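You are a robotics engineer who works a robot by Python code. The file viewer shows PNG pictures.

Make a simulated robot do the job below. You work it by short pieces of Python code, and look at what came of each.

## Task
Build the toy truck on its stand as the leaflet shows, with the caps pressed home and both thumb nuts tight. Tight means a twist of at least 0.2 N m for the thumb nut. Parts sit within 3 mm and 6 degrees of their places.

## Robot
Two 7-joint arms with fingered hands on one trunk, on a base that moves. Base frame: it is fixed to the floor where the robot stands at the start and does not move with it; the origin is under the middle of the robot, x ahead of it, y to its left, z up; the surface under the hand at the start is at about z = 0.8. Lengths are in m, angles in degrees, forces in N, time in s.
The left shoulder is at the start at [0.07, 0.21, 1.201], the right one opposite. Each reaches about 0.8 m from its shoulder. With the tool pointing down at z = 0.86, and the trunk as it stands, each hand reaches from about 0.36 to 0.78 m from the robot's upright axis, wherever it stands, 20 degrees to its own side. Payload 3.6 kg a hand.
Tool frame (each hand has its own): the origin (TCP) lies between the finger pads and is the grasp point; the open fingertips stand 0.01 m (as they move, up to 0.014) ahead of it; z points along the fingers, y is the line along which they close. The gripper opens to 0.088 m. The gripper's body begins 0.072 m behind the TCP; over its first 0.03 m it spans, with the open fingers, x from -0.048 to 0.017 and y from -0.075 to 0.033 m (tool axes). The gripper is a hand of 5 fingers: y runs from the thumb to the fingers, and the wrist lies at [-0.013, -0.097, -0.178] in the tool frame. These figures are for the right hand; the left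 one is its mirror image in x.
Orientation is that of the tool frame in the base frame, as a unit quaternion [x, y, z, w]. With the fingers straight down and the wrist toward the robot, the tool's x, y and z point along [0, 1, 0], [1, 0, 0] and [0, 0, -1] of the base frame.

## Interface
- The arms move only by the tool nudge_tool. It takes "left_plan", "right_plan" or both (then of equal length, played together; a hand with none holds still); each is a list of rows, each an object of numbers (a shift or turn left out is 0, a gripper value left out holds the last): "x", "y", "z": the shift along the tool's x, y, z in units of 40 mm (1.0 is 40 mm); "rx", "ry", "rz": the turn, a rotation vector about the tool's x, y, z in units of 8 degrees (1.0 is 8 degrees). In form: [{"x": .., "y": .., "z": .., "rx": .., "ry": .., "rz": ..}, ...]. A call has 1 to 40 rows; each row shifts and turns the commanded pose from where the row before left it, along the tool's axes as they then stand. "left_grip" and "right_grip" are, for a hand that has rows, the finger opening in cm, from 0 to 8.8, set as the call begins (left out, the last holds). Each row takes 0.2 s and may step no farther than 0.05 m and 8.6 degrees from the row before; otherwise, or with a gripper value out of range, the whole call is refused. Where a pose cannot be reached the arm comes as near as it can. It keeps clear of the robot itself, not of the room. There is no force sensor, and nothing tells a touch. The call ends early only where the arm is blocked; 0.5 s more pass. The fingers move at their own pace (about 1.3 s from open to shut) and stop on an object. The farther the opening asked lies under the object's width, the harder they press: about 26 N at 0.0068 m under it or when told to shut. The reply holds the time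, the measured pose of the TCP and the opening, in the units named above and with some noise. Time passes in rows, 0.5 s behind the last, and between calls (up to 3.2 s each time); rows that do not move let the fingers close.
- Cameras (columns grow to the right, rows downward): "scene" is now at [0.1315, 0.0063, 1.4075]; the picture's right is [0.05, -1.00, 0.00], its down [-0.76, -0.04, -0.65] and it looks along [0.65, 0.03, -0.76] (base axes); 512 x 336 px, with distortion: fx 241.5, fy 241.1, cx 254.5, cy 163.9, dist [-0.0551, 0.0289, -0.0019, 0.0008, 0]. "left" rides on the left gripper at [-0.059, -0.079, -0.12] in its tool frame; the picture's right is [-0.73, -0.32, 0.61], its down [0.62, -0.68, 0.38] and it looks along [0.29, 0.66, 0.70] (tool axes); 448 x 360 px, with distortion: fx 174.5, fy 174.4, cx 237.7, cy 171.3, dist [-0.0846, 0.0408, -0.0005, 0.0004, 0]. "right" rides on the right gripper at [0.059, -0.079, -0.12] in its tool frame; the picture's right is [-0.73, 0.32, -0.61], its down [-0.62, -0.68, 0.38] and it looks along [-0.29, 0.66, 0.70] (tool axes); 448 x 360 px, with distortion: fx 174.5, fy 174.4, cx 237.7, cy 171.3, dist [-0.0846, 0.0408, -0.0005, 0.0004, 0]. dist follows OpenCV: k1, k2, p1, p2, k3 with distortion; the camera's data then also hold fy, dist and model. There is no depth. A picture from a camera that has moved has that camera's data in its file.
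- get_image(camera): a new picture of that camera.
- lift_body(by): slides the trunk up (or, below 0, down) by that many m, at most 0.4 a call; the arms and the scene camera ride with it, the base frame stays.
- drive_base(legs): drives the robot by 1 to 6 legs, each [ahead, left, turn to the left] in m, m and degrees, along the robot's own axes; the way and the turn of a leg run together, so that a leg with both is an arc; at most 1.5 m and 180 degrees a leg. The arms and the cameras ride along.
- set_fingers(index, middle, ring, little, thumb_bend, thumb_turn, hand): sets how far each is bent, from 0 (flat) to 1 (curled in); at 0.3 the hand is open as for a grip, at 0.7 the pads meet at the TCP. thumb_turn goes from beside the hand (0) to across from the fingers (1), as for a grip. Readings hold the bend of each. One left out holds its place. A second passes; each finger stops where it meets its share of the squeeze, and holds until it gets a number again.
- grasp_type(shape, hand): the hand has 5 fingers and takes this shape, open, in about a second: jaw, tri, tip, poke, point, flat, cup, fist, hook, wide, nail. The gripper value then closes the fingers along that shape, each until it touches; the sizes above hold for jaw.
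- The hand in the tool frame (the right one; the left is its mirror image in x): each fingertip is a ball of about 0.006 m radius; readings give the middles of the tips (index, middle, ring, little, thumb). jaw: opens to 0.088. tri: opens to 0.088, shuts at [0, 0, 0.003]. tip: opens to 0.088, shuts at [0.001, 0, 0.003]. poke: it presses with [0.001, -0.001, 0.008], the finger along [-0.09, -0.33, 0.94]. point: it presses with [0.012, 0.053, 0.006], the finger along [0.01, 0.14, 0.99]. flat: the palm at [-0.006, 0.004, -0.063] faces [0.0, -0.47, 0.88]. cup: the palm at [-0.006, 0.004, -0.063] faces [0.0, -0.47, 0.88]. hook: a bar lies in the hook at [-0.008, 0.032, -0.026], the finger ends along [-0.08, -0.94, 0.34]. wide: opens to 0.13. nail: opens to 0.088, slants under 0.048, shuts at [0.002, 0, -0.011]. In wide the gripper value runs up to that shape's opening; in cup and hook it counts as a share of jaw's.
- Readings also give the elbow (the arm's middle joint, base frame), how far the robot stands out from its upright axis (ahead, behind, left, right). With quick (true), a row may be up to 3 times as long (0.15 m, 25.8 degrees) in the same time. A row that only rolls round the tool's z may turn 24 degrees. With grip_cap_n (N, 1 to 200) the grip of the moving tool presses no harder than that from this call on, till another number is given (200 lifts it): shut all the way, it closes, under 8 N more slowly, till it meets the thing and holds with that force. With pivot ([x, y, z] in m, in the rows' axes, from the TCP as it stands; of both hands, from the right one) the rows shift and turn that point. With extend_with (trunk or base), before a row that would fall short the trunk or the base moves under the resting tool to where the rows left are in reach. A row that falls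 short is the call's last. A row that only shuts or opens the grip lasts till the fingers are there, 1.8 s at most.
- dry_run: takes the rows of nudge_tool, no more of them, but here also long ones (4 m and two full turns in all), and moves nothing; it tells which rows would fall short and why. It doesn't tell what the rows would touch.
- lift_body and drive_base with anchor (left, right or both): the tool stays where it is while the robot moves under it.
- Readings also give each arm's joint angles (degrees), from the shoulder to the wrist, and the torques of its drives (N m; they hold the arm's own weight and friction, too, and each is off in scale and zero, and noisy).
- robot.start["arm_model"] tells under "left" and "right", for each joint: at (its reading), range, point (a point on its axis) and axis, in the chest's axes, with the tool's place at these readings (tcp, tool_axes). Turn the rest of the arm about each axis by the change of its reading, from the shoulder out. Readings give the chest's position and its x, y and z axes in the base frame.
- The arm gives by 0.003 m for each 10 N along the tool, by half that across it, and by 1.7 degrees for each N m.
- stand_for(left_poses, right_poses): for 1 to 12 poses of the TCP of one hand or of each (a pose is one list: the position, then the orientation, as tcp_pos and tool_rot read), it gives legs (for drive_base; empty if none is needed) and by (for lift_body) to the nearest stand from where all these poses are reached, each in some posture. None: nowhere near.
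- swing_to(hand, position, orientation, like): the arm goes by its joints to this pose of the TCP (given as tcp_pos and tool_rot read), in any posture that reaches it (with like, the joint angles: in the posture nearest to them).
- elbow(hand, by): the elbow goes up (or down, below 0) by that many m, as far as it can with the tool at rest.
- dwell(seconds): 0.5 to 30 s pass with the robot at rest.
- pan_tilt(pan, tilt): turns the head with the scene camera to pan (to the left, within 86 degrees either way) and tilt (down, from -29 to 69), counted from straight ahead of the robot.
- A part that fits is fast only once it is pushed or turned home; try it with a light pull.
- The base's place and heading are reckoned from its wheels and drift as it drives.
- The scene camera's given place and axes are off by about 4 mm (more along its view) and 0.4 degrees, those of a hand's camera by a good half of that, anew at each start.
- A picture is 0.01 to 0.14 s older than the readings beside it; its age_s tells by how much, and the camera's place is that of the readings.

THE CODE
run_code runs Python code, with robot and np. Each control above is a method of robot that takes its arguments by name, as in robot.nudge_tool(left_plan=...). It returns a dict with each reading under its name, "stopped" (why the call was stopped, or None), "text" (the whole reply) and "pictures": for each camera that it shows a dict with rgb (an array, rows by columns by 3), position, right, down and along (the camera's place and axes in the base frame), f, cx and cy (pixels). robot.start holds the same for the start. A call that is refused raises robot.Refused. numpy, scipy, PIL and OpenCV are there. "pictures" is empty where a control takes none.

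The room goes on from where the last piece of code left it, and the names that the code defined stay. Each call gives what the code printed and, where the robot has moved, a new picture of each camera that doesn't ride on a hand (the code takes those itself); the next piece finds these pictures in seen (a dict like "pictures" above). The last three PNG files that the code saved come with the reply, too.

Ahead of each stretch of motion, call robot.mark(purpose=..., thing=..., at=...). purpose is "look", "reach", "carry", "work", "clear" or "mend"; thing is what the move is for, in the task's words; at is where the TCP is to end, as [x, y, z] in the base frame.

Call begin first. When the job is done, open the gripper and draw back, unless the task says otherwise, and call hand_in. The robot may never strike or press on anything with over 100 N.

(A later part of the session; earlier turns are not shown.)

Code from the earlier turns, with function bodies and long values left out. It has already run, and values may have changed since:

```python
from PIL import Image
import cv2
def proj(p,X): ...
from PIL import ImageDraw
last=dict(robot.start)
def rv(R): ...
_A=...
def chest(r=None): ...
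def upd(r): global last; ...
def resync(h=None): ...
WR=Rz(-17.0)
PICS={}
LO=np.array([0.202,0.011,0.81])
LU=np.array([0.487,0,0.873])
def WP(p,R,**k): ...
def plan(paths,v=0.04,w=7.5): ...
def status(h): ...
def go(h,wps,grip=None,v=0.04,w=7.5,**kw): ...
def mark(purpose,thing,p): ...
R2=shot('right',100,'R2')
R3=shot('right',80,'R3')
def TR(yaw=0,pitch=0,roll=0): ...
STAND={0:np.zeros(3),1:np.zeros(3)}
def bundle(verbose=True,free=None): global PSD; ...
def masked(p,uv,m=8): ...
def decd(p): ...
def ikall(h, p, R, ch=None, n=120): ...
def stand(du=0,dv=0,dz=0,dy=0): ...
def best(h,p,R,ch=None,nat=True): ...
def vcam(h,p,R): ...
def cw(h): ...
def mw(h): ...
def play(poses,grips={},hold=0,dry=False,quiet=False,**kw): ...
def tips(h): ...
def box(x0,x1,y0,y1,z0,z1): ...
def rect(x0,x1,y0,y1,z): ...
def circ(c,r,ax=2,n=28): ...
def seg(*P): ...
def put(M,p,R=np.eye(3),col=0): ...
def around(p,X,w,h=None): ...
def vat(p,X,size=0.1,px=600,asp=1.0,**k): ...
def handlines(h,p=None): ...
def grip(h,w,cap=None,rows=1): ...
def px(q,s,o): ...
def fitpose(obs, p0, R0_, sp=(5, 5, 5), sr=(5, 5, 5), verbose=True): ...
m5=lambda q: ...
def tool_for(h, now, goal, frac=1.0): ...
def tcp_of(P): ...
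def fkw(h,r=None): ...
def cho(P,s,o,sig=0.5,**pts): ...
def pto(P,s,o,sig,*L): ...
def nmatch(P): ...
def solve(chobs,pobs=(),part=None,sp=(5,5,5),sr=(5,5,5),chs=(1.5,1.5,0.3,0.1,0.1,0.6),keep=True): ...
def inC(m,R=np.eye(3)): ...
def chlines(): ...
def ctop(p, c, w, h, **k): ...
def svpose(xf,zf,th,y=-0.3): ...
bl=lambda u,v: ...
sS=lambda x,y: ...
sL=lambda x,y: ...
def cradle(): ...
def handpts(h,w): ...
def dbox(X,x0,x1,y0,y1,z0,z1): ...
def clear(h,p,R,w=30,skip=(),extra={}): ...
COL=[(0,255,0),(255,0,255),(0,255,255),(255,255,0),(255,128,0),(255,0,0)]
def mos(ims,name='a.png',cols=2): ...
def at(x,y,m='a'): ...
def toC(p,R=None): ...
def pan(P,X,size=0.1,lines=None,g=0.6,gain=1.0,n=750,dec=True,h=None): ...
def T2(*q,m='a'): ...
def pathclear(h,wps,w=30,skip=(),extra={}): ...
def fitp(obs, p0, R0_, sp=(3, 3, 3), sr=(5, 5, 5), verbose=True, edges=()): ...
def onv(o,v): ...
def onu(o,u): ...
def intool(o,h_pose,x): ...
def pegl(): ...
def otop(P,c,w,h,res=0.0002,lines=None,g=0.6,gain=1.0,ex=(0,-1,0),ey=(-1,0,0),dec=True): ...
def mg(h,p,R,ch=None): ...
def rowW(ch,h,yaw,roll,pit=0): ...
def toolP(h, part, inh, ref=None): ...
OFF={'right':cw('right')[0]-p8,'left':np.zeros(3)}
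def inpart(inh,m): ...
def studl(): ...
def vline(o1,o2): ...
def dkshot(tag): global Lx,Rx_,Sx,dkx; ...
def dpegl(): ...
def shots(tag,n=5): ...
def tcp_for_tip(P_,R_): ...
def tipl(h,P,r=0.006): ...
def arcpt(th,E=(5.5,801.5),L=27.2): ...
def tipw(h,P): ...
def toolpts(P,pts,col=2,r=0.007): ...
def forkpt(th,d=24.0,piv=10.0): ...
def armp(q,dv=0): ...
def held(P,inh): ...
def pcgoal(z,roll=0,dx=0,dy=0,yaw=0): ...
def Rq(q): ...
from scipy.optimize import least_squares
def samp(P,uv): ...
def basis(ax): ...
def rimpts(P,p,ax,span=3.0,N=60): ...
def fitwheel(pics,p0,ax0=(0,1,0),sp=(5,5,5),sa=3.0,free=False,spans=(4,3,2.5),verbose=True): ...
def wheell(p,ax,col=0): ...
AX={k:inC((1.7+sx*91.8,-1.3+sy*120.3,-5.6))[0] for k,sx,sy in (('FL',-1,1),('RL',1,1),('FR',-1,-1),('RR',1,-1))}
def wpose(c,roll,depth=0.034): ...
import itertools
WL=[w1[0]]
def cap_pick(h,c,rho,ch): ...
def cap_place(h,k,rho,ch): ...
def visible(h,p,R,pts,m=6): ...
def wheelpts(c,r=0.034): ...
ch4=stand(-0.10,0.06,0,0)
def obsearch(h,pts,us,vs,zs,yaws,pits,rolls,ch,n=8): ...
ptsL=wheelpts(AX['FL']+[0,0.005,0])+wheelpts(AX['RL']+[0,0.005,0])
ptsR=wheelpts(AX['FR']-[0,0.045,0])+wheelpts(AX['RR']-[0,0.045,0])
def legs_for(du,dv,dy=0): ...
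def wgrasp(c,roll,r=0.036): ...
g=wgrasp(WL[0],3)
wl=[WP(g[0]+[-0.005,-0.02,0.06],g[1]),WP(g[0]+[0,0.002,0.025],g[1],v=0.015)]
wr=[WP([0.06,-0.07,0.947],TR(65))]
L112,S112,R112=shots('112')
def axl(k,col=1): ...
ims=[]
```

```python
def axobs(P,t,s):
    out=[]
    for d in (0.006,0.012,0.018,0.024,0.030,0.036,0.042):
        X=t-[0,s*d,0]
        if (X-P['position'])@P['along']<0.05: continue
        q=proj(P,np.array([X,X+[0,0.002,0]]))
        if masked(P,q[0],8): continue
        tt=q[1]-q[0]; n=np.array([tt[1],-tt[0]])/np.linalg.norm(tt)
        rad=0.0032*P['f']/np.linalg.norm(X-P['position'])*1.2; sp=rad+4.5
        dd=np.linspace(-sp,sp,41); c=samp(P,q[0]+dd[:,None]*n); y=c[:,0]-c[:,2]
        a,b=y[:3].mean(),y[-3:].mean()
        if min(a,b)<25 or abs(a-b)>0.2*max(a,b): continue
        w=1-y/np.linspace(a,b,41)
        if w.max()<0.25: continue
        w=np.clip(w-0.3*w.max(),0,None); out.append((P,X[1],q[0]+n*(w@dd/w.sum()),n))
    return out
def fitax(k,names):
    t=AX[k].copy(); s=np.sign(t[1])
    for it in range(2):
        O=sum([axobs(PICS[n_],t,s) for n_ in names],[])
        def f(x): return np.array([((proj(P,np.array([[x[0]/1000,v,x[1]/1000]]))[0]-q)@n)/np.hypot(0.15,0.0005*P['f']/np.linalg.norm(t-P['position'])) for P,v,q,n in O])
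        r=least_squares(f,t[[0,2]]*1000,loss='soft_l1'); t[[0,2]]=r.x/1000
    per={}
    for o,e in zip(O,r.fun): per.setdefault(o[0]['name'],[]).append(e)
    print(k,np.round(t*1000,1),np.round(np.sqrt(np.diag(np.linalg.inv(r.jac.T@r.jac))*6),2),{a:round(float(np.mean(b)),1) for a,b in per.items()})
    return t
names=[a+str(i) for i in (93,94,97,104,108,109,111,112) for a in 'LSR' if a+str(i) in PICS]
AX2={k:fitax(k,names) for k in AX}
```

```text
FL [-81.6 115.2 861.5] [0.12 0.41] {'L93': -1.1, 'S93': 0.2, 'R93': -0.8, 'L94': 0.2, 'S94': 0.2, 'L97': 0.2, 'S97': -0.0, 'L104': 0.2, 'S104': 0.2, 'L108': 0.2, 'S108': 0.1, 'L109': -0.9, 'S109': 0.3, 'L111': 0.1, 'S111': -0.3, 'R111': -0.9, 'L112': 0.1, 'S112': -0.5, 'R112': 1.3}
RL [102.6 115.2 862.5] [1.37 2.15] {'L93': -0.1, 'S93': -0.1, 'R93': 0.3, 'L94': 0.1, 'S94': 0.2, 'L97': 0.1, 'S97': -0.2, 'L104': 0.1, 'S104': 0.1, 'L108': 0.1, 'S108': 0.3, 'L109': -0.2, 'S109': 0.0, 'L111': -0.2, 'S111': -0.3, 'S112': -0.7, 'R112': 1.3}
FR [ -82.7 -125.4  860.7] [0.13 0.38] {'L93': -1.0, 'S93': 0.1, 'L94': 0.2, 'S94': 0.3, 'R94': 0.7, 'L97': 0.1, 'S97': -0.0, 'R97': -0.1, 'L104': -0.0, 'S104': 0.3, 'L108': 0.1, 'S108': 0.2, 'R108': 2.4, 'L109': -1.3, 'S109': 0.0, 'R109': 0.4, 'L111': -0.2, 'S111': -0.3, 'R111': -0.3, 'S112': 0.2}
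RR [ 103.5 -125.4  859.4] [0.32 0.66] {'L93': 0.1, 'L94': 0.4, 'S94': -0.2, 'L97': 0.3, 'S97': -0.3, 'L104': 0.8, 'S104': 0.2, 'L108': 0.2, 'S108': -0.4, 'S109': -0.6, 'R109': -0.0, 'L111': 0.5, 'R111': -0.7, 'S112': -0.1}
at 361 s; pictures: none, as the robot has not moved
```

```python
AX.update(FL=np.array([-81.6,115.2,861.7])/1000,RL=np.array([102.7,115.2,861.8])/1000,FR=np.array([-82.2,-125.4,860.9])/1000,RR=np.array([102.8,-125.4,860.5])/1000)
WL[0]=np.array([111.2,304.1,854.9])/1000
def wgrasp(c,roll,r=0.0365):
    R=TR(-90,1.3,roll); return np.array(c)+[0,0,r]-R[:,2]*0.003,R
OFF['left']=cw('left')[0]-tcp_of(L112)[0]; print(OFF['left'],np.round(rv(cw('left')[1]@tcp_of(L112)[1].T),2))
g=wgrasp(WL[0],3)
mark('reach','wheel',g[0])
go('left',[WP(g[0]+OFF['left'],g[1])],v=0.008)
grip('left',0,cap=14)
mark('carry','wheel',AX['RL']+[0,-0.03,0.04])
pc,Rc=cw('left')
go('left',[WP(pc+[0,-0.002,0.012],Rc,v=0.006),WP(pc+[-0.003,-0.04,0.03],Rc,v=0.012)])
L113,S113,R113=shots('113')
tips('left')
pv,Rvs=tcp_of(L113)
wp=pv+Rvs[:,2]*0.003-[0,0,0.0365]
w=fitwheel([L113,S113,R113],wp,spans=(4,3,2.5),sa=3)
print('pred',wp)
mos([pan(P,w[0],0.12,wheell(*w),n=700,g=0.5) for P in (L113,S113,R113)]+[pan(L113,w[0]+[0,0.02,0],0.05,None,n=700,g=0.5)],'a.png')
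```

```text
[ 0.0008 -0.0001  0.0012] [ 0.34  0.   -0.16]
left tcp [0.1113 0.304  0.8947] err mm [-0.5 -0.1 -0.9] deg [-0.1 -0.1 -0. ] w 0.0549 q [76.8, 63.4, -94.7, 82.9, 124.1, -54.4, -76.5]
left tcp [0.1116 0.304  0.8946] err mm [-0.3 -0.1 -1. ] deg [ 0.  -0.1 -0. ] w 0.0367 q [76.8, 63.4, -94.7, 82.9, 124.0, -54.3, -76.5]
tri 0.0367 bend [0.53, 0.53, 0.97, 0.98, 0.52, 1.0] tips [[-7.1, 24.3, 2.9], [6.7, 24.5, 2.2], [21.6, -6.0, -49.4], [30.1, -6.4, -53.5], [-0.6, -25.3, 1.9]]
left tcp [0.1085 0.2631 0.9262] err mm [-0.4 -1.   0.6] deg [ 0.  -0.1 -0. ] w 0.0353 q [80.4, 61.6, -94.0, 88.3, 119.6, -54.0, -66.5]
tri 0.0353 bend [0.54, 0.54, 1.0, 1.0, 0.55, 1.0] tips [[-7.6, 22.8, 3.1], [6.7, 24.5, 2.2], [21.6, -3.5, -53.4], [30.9, -5.1, -59.1], [-0.6, -25.9, 1.2]]
wheel [109.  263.5 885.3] ax [ 0.032  0.999 -0.034] sd [0.2 0.2 0.3 0.4 0.4] n [43, 22, 57] rms 0.45 
pred [0.1094 0.2631 0.8859]
at 365 s; pictures: scene, a.png
```

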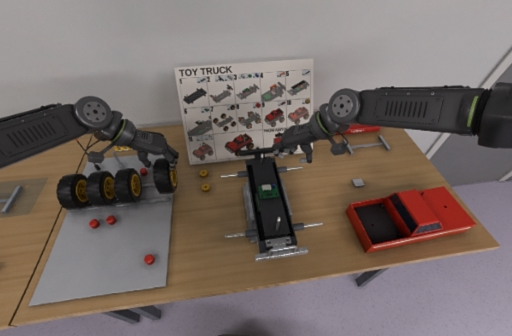

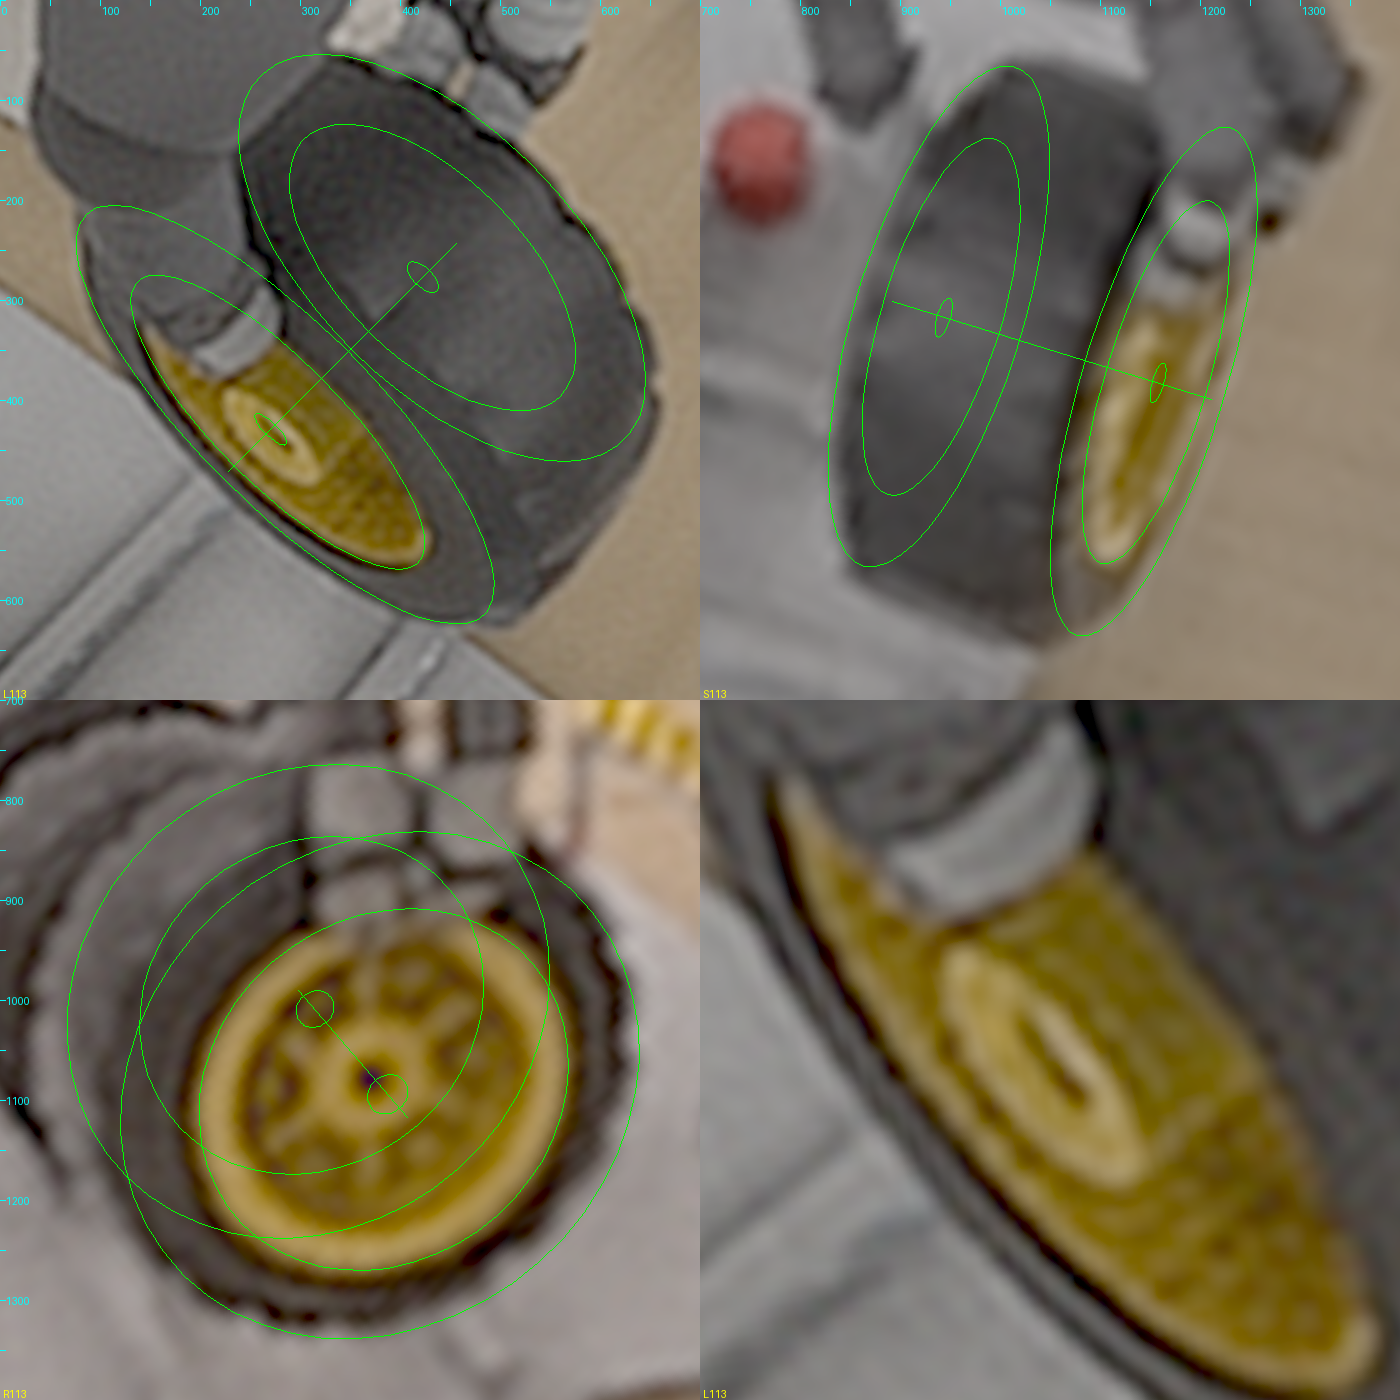

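```python
c0=WL[0]
def wl2(c):
    o=wheell(c,(0,1,0))[:6]; a=np.linspace(0,2*np.pi,49)[:,None]; C_=np.cos(a)*np.array([1.,0,0])+np.sin(a)*np.array([0,0,1.])
    return [o[1],o[4]]+[(c+[0,s*0.02,0]+0.009*C_,1) for s in (1,-1)]
ims=[pan(PICS[n_],c0+[0,s*0.012,0],0.10,wl2(c0) if ov else None,n=370,g=0.6) for n_,s in (('S111',-1),('S112',-1),('R112',-1),('S2',-1),('S4',-1),('L53',1),('L112',1),('R2',-1)) for ov in (0,1)]
mos(ims,'a.png',cols=4)
```

```text
at 365 s; pictures: a.png
```

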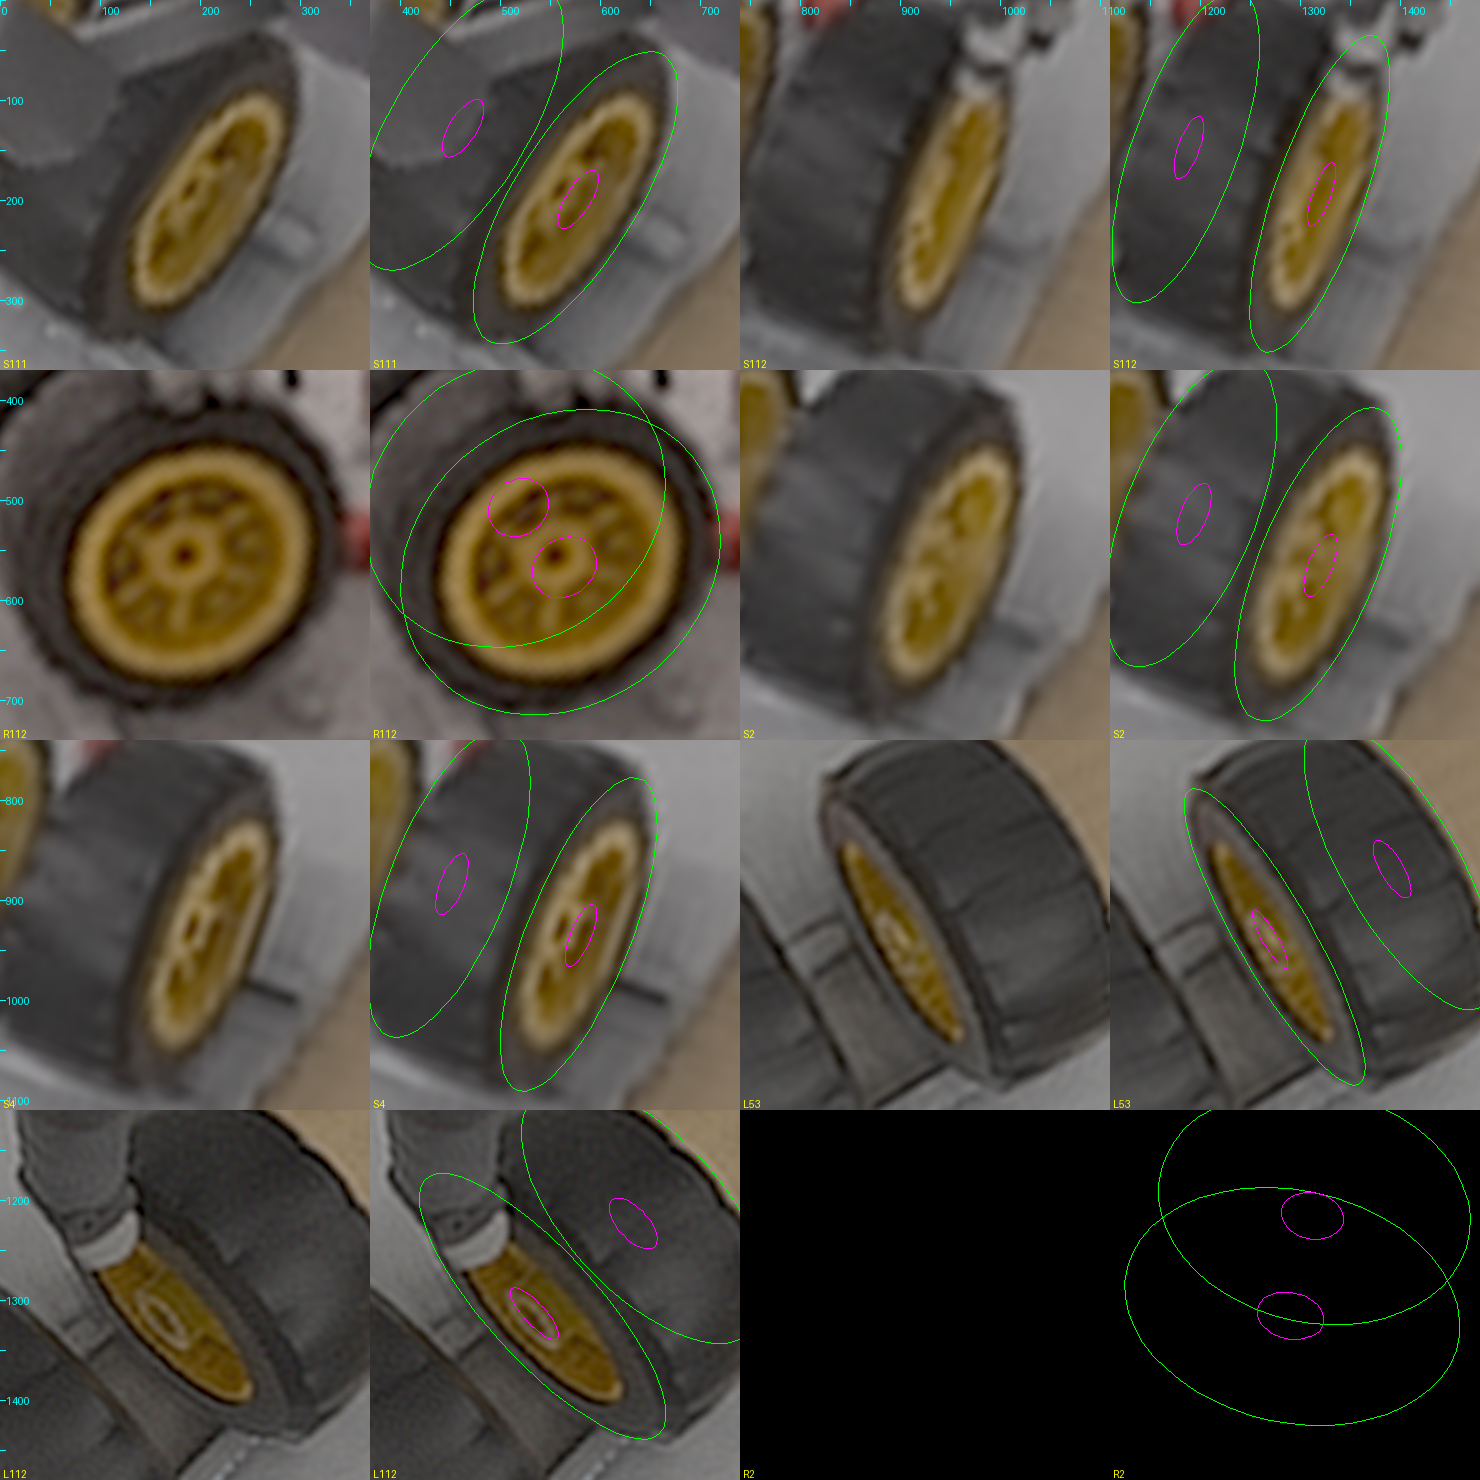

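```python
def leafim(P,v,s,size,n=370):
    return otop(P,LO+LU*s+np.array([0,v-LO[1],0]),size,size,res=size/n,ex=(0,-1,0),ey=tuple(-LU),g=0.8,gain=1.25)
def lv(x,y): return 0.22-x*0.00028,0.19-y*0.00028
ims=[]
for P,pts in ((R2,[(425,170),(525,265),(585,62),(670,555)]),(R3,[(720,175),(800,260),(585,62),(670,555)])):
    for k,(x,y) in enumerate(pts): ims.append(leafim(P,*lv(x,y),0.024 if k==2 else 0.055 if k<2 else 0.075))
for x,y,sz in ((1095,425,0.04),(1275,425,0.04),(1095,605,0.04),(1275,605,0.04)): ims.append(leafim(R3,*lv(x,y),sz))
mos(ims,'a.png',cols=4)
```

```text
at 365 s; pictures: a.png
```

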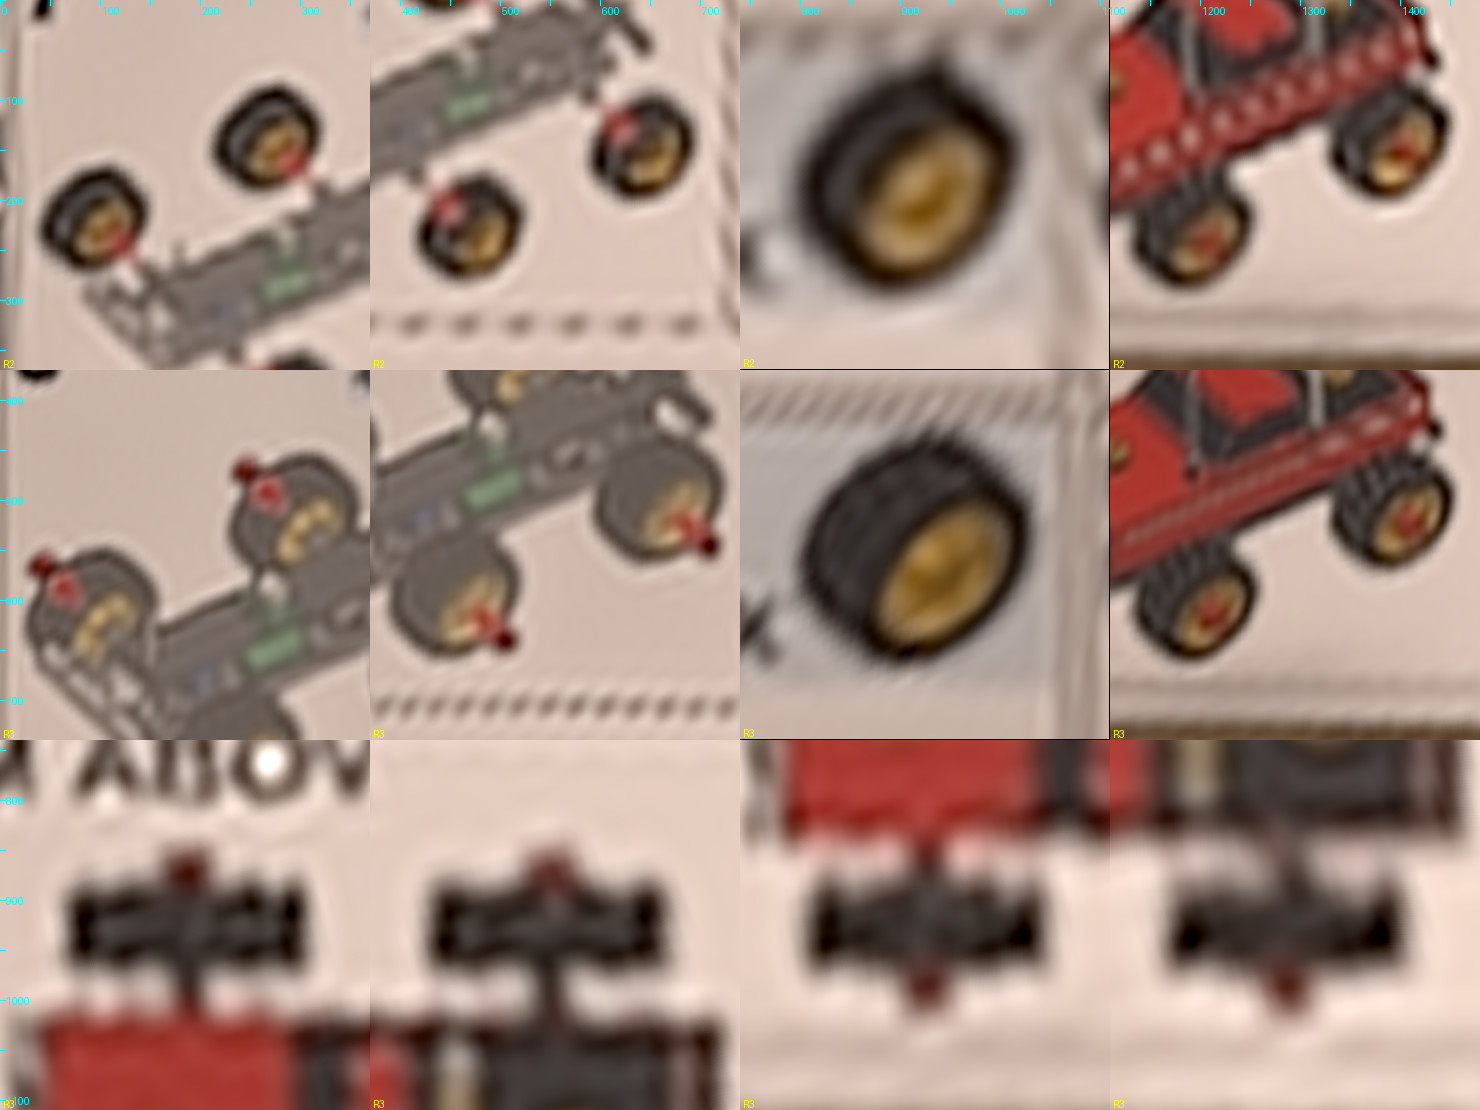

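```python
print(np.round(_A['left']['rng']))
for i in (1,2,3):
    print('W',i+1,[(ro,best('left',WL[i]+[0,0,0.04],TR(90,0,ro))[0],best('left',WL[i]+[0,0,0.04],TR(90,0,ro),nat=False)[0]) for ro in (15,0,-15,-30,-45,-60)])
    print('    ',best('left',WL[i]+[0,0,0.04],TR(90,0,0)),best('left',WL[i]+[0,0,0.04],TR(90,0,-30)), [(ro,mg('left',WL[i]+[0,0,0.04],TR(-90,0,ro))) for ro in (0,10,20,30)])
for k in ('FL','RL'):
    print(k,[(ro,mg('left',AX[k]+[0,0.0,0.04],TR(-90,0,ro))) for ro in (-45,-30,-15,0,15,30)],[(ro,best('left',AX[k]+[0,0.0,0.04],TR(90,0,ro))[:2]) for ro in (-20,0,20)])
for k in ('FR','RR'):
    print(k,[(ro,min(mg('left',AX[k]+[0,d,0.04],TR(-90,0,ro)) for d in (-0.03,0.03))) for ro in (0,3,10,15,20,30)])
```

```text
[[ -66.  170.]
 [ -23.  147.]
 [-147.  147.]
 [   2.  144.]
 [-164.  164.]
 [ -81.   81.]
 [-172.  172.]]
W 2 [(15, 4, 7), (0, 1, 3), (-15, 2, 3), (-30, 3, 3), (-45, 10, 10), (-60, 19, 19)]
     (1, [109, 41, -144, 90, 84, -80, 149], [-0.07, 0.43, 1.25]) (3, [20, -20, 27, 110, -54, -77, 74], [-0.24, 0.19, 0.93]) [(0, 21), (10, 30), (20, 39), (30, 46)]
W 3 [(15, 10, 14), (0, 8, 10), (-15, 8, 8), (-30, 8, 8), (-45, 15, 15), (-60, 25, 25)]
     (8, [103, -15, 132, 90, -153, -30, 74], [-0.06, 0.18, 1.25]) (8, [24, -15, 38, 109, -46, -73, 64], [-0.22, 0.21, 0.93]) [(0, 14), (10, 22), (20, 30), (30, 37)]
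W 4 [(15, 18, 21), (0, 18, 18), (-15, 15, 15), (-30, 14, 14), (-45, 18, 18), (-60, 30, 30)]
     (18, [100, -5, 128, 85, -146, -28, 62], [-0.05, 0.23, 1.23]) (14, [100, -9, 131, 105, -18, -18, -44], [-0.05, 0.21, 1.23]) [(0, 2), (10, 13), (20, 21), (30, 27)]
FL [(-45, 23), (-30, 34), (-15, 26), (0, 16), (15, 7), (30, 2)] [(-20, (8, [117, -12, -139, 116, 104, -72, -144])), (0, (3, [112, -2, -136, 108, 113, -77, -169])), (20, (4, [113, -4, -143, 97, 133, -77, 162]))]
RL [(-45, -99), (-30, 6), (-15, 24), (0, 38), (15, 45), (30, 38)] [(-20, (-5, [102, 4, -135, 82, 89, -85, -177])), (0, (-1, [105, -4, -147, 66, 118, -82, 154])), (20, (-12, [93, -27, 151, 36, -174, -93, 109]))]
FR [(0, 27), (3, 27), (10, 27), (15, 26), (20, 25), (30, 22)]
RR [(0, 3), (3, 12), (10, 18), (15, 20), (20, 22), (30, 24)]
at 365 s; pictures: none, as the robot has not moved
```

```python
def bestb(h,p,R,ch=None,sel=lambda Q:(Q[:,2]<0)&(Q[:,5]<0)):
    Q,El=ikall(h,np.array(p,float),R,ch)
    if not len(Q): return -99,None,None
    rng=_A[h]['rng']; m=np.minimum(Q-rng[:,0],rng[:,1]-Q); m[:,3]=np.minimum(m[:,3],Q[:,3]-20); m=m.min(1); m[~sel(Q)]=-90
    i=m.argmax(); return round(float(m[i])),Q[i].round().astype(int).tolist(),El[i].round(2).tolist()
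for i in (2,3):
    for ro in (15,0,-15,-30,-45): print('W',i+1,ro,bestb('left',WL[i]+[0,0,0.04],TR(90,0,ro)),bestb('left',WL[i]+[0,0,0.04],TR(90,0,ro),sel=lambda Q:Q[:,2]>0))
for dz in (-0.1,0.08):
    print(dz,[[bestb('left',WL[i]+[0,0,0.04],TR(90,0,ro),stand(0,0,dz,0))[0] for ro in (15,0,-15,-30,-45)] for i in (2,3)])
for du,dv,dy in ((0,-0.08,0),(0,0,15),(0,0,30),(0,-0.08,15),(-0.04,-0.04,15)):
    ch=stand(du,dv,0,dy)
    print(du,dv,dy,[[bestb('left',WL[i]+[0,0,0.04],TR(90,0,ro),ch)[0] for ro in (15,0,-15,-30,-45)] for i in (2,3)],[[mg('left',AX[k]+[0,0.0,0.04],TR(-90,0,ro),ch) for ro in (15,0,-15,-30,-45)] for k in ('FL','RL')])
```

```text
W 3 15 (-2, [107, 42, -149, 75, 95, -82, 124], [-0.07, 0.44, 1.24]) (14, [100, -9, 133, 75, 15, 49, -104], [-0.05, 0.21, 1.23])
W 3 0 (2, [109, 51, -143, 90, 77, -79, 142], [-0.1, 0.48, 1.24]) (10, [106, -12, 137, 90, 16, 28, -97], [-0.06, 0.2, 1.26])
W 3 -15 (3, [111, 57, -144, 101, 61, -77, 160], [-0.12, 0.51, 1.24]) (8, [107, -14, 139, 101, -151, -8, 79], [-0.07, 0.18, 1.27])
W 3 -30 (-1, [100, 66, -133, 109, 39, -81, 173], [-0.15, 0.54, 1.21]) (8, [24, -15, 38, 109, -46, -73, 64], [-0.22, 0.21, 0.93])
W 3 -45 (0, [103, 65, -144, 113, 24, -81, -166], [-0.14, 0.53, 1.21]) (15, [9, -7, 28, 113, 145, 66, -96], [-0.28, 0.26, 0.9])
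W 4 15 (0, [105, 50, -146, 70, 88, -81, 115], [-0.09, 0.48, 1.23]) (21, [95, -2, 124, 70, 25, 48, -116], [-0.04, 0.25, 1.21])
W 4 0 (3, [108, 61, -142, 85, 71, -78, 132], [-0.13, 0.52, 1.23]) (18, [100, -5, 128, 85, -146, -28, 62], [-0.05, 0.23, 1.23])
W 4 -15 (9, [-55, 138, -1, 97, 72, -48, 163], [-0.1, 0.46, 1.31]) (15, [103, -6, 132, 97, -105, -10, 29], [-0.05, 0.23, 1.25])
W 4 -30 (8, [105, 75, -138, 105, 36, -73, 164], [-0.19, 0.57, 1.2]) (14, [100, -9, 131, 105, -18, -18, -44], [-0.05, 0.21, 1.23])
W 4 -45 (8, [-58, 129, -2, 109, 26, -61, -147], [-0.12, 0.5, 1.28]) (18, [14, -5, 42, 109, -26, -62, 72], [-0.25, 0.28, 0.91])
-0.1 [[-9, -6, -2, -2, 8], [0, 6, 16, 7, 13]]
0.08 [[3, 7, 8, 1, 8], [6, 10, 14, 9, 13]]
0 -0.08 0 [[0, 4, 10, 8, 9], [3, 8, 14, 17, 17]] [[4, 13, 23, 30, 18], [45, 35, 21, 4, -99]]
0 0 15 [[-1, 6, 9, 2, 7], [1, 8, 11, 10, 8]] [[19, 28, 38, 28, 16], [44, 32, 13, -99, -99]]
0 0 30 [[-99, 6, 12, 8, 13], [-99, 9, 15, 15, 18]] [[31, 38, 32, 21, 6], [22, 8, -99, -99, -99]]
0 -0.08 15 [[1, 8, 11, 10, 9], [4, 11, 15, 19, 16]] [[15, 24, 34, 26, 13], [42, 31, 12, -99, -99]]
-0.04 -0.04 15 [[-99, 8, 11, 10, 10], [-99, 10, 15, 18, 14]] [[25, 35, 35, 22, 8], [42, 24, -99, -99, -99]]
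at 365 s; pictures: none, as the robot has not moved
```

```python
pv,Rvs=tcp_of(L113); OFF['left']=cw('left')[0]-pv
w=fitwheel([L113,S113,R113],w[0],sa=0.02,spans=(2.5,2.5))
inW=(Rvs.T@(w[0]-pv),Rvs.T@np.eye(3))
def wtool(c): return toolP('left',(np.array(c,float),np.eye(3)),inW)
a=AX['FR']
wl=[WP(*wtool([0.055,0.13,0.96])),WP(*wtool([0.012,0.0,0.974])),WP(*wtool([-0.025,-0.11,0.955])),WP(*wtool(a+[0.004,-0.030,0.05]),v=0.025),WP(*wtool(a+[0,-0.027,0.008]),v=0.012),WP(*wtool(a+[0,-0.024,0.0]),v=0.005)]
wr=[WP([0.05,-0.2,0.94],TR(62,5)),WP([0.04,-0.305,0.895],TR(60,12))]
print([mg('left',p,R) for p,R in plan({'left':wl})['left']],pathclear('left',wl,40,skip=('wheels',)),pathclear('right',wr,30))
mark('carry','wheel',wtool(a+[0,0.03,0])[0])
PL=plan({'left':wl},v=0.035)['left']; PR=plan({'right':wr},v=0.025)['right']; PR=list(PR)+[PR[-1]]*(len(PL)-len(PR))
print(len(PL),[round(float(np.linalg.norm(l[0]-r[0])),2) for l,r in zip(PL,PR)])
play({'left':PL,'right':PR})
L114,S114,R114=shots('114')
ph=held(L114,inW); print('pred',np.round((ph[0]-a)*1000,1))
w=fitwheel([L114,S114,R114],ph[0],sa=2,spans=(3,2.5,2.5)); print(np.round((w[0]-a)*1000,1))
w=fitwheel([L114,S114,R114],ph[0],sa=0.02,spans=(3,2.5,2.5)); print(np.round((w[0]-a)*1000,1))
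mos([pan(L114,a,0.05,wheell(*w)+axl('FR'),n=700,g=0.6),pan(L114,a,0.05,None,n=700,g=0.6),pan(S114,a,0.11,wheell(*w)+axl('FR'),n=700,g=0.6),pan(R114,a-[0,0.03,0],0.12,wheell(*w)+axl('FR'),n=700,g=0.6)],'a.png')
```

```text
wheel [108.9 263.5 886. ] ax [ 0.  1. -0.] sd [0.4 0.3 0.4 0.  0. ] n [43, 21, 56] rms 1.06 
[33, 34, 34, 36, 36, 38, 38, 39, 41, 42, 39, 36, 33, 31, 29, 28, 28, 28, 29, 29, 29] [(116, 'nuts', 0), (106, 'axR', 0), (98, 'axR', 1), (105, 'axR', 1), (121, 'axR', 1), (111, 'deck', 0), (107, 'deck', 0), (111, 'deck', 0), (105, 'studF', 9), (93, 'studF', 9), (94, 'studF', 9), (96, 'studF', 10), (94, 'studF', 10), (81, 'axF', 9), (67, 'axF', 9), (56, 'axF', 9), (45, 'axF', 9), (33, 'axF', 9), (27, 'axF', 9), (22, 'axF', 9), (18, 'axF', 9)] [(52, 'deck', 0), (66, 'deck', 0), (67, 'axR', 1), (74, 'axR', 1), (91, 'axR', 0), (84, 'body', 9), (61, 'cab', 11), (48, 'cab', 10), (43, 'cab', 10)]
22 [0.34, 0.34, 0.33, 0.33, 0.33, 0.32, 0.31, 0.31, 0.3, 0.29, 0.28, 0.25, 0.23, 0.21, 0.2, 0.2, 0.2, 0.2, 0.2, 0.2, 0.2, 0.2]
left tcp [-0.082  -0.1499  0.9009] err mm [ 0.1 -1.2  0.4] deg [ 0.  -0.1 -0. ] w 0.0352 q [87.4, 2.1, -109.9, 91.8, 67.9, -34.2, 23.7]
right tcp [ 0.0407 -0.3056  0.8957] err mm [ 0.7 -0.6  0.7] deg [ 0. -0. -0.] w 0.0397 q [73.5, 53.8, -91.8, 60.7, 141.2, -59.2, -87.8]
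pred [ -0.6 -24.3  -0.2]
wheel [ -81.5 -150.2  859.7] ax [ 0.033  0.999 -0.015] sd [0.2 0.2 0.3 0.4 0.5] n [39, 28, 56] rms 1.08 
[  0.7 -24.8  -1.2]
wheel [ -81.8 -149.9  860.2] ax [ 0.  1. -0.] sd [0.1 0.2 0.2 0.  0. ] n [40, 28, 56] rms 1.31 
[  0.4 -24.5  -0.7]
at 371 s; pictures: scene, a.png
```

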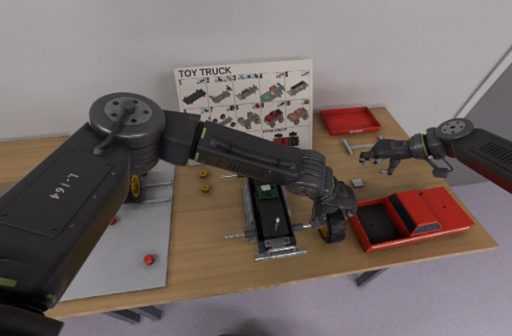

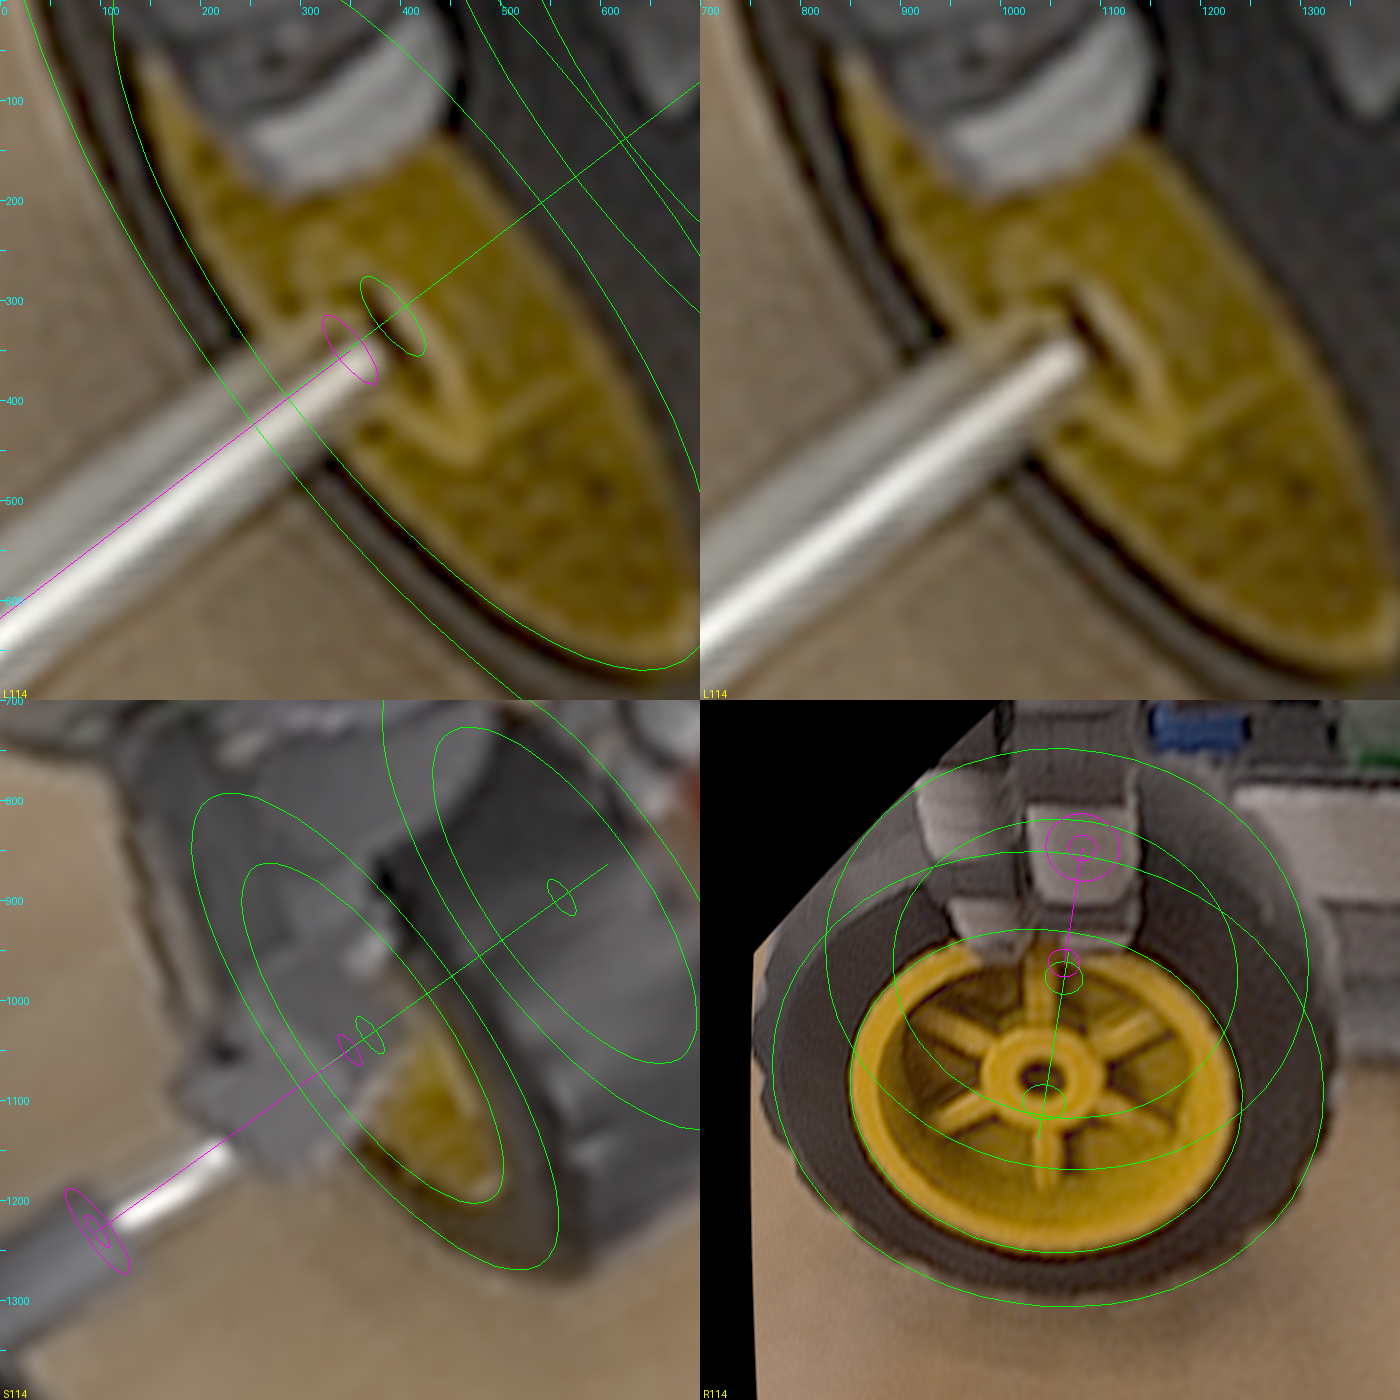

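```python
def ringl(c,rs,col=0):
    a_=np.linspace(0,2*np.pi,49)[:,None]; C_=np.cos(a_)*np.array([1.,0,0])+np.sin(a_)*np.array([0,0,1.]); return [(np.array(c)+r*C_,col) for r in rs]
def fview(P,c,size,lines=None,n=700,g=0.7): return otop(P,c,size,size,res=size/n,lines=lines,g=g,ex=(1,0,0),ey=(0,0,-1))
ci=w[0]+[0,0.020,0]; co=w[0]-[0,0.013,0]
mos([fview(L114,ci,0.04,ringl(ci,(0.004,0.01))+axl('FR')),fview(L114,ci,0.08,ringl(ci,(0.004,0.01,0.032))),fview(R114,co,0.04,ringl(co,(0.004,0.01))),pan(L114,a+[0,0.025,0],0.075,axl('FR'),n=700,g=0.7)],'a.png')
print(fitax('FR',['L114']+names), [np.round(((proj(P,np.array([[a[0],v,a[2]]]))[0]-q)@n),2) for P,v,q,n in axobs(L114,a,-1)])
```

```text
FR [ -82.7 -125.4  860.8] [0.12 0.37] {'L114': 1.4, 'L93': -1.0, 'S93': 0.0, 'L94': 0.3, 'S94': 0.3, 'R94': 0.7, 'L97': 0.1, 'S97': -0.0, 'R97': -0.0, 'L104': 0.0, 'S104': 0.3, 'L108': 0.1, 'S108': 0.1, 'R108': 2.4, 'L109': -1.3, 'S109': -0.0, 'R109': 0.4, 'L111': -0.2, 'S111': -0.3, 'R111': -0.3, 'S112': 0.0, 'R112': -0.2}
[-0.0827 -0.1254  0.8608] [np.float64(-0.42), np.float64(0.16), np.float64(0.23), np.float64(0.12), np.float64(0.24)]
at 371 s; pictures: a.png
```

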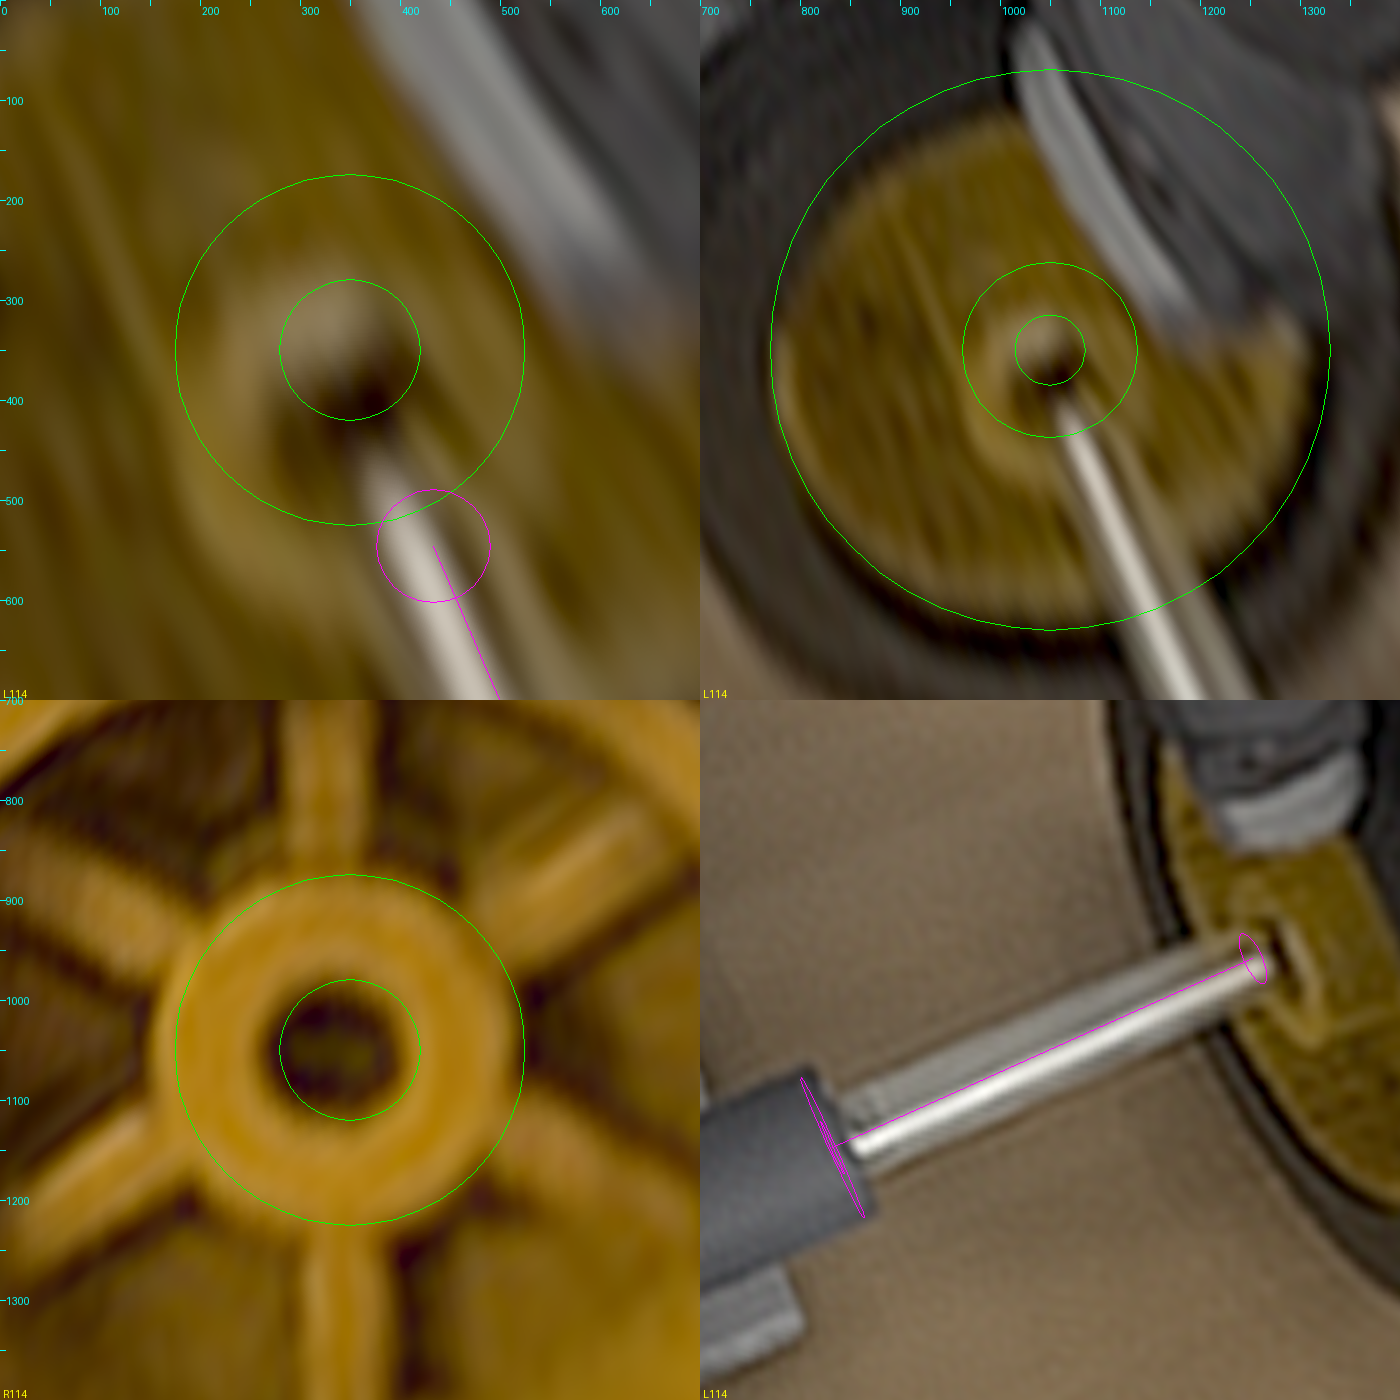

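```python
def crop(P,uv,half=22,n=700,g=0.7,lines=None):
    xs,ys=np.meshgrid(np.linspace(-half,half,n)+uv[0],np.linspace(-half,half,n)+uv[1])
    b=cv2.remap(np.asarray(decd(P)['rgb'],np.float32),xs.astype(np.float32),ys.astype(np.float32),cv2.INTER_CUBIC)
    im=Image.fromarray((255*np.clip(b/255,0,1)**g).astype(np.uint8)); dr=ImageDraw.Draw(im); k=(n-1)/2/half
    for L,cc in (lines or []): dr.line([tuple(x) for x in (proj(P,np.array(L))-uv+half)*k],fill=COL[cc%6])
    dr.text((3,n-12),P.get('name',''),fill=(255,255,0)); im.back=lambda x,y:(P,np.array(uv)-half+np.array([x,y])/k); return im
uv=proj(L114,np.array([ci]))[0]
axline=[(np.array([a+[0,0.03,0],a-[0,0.012,0]]),1)]
mos([crop(L113,uv),crop(L114,uv),crop(L113,uv,50),crop(L114,uv,50,lines=axline+ringl(ci,(0.004,0.01,0.032)))],'a.png')
```

```text
at 371 s; pictures: a.png
```

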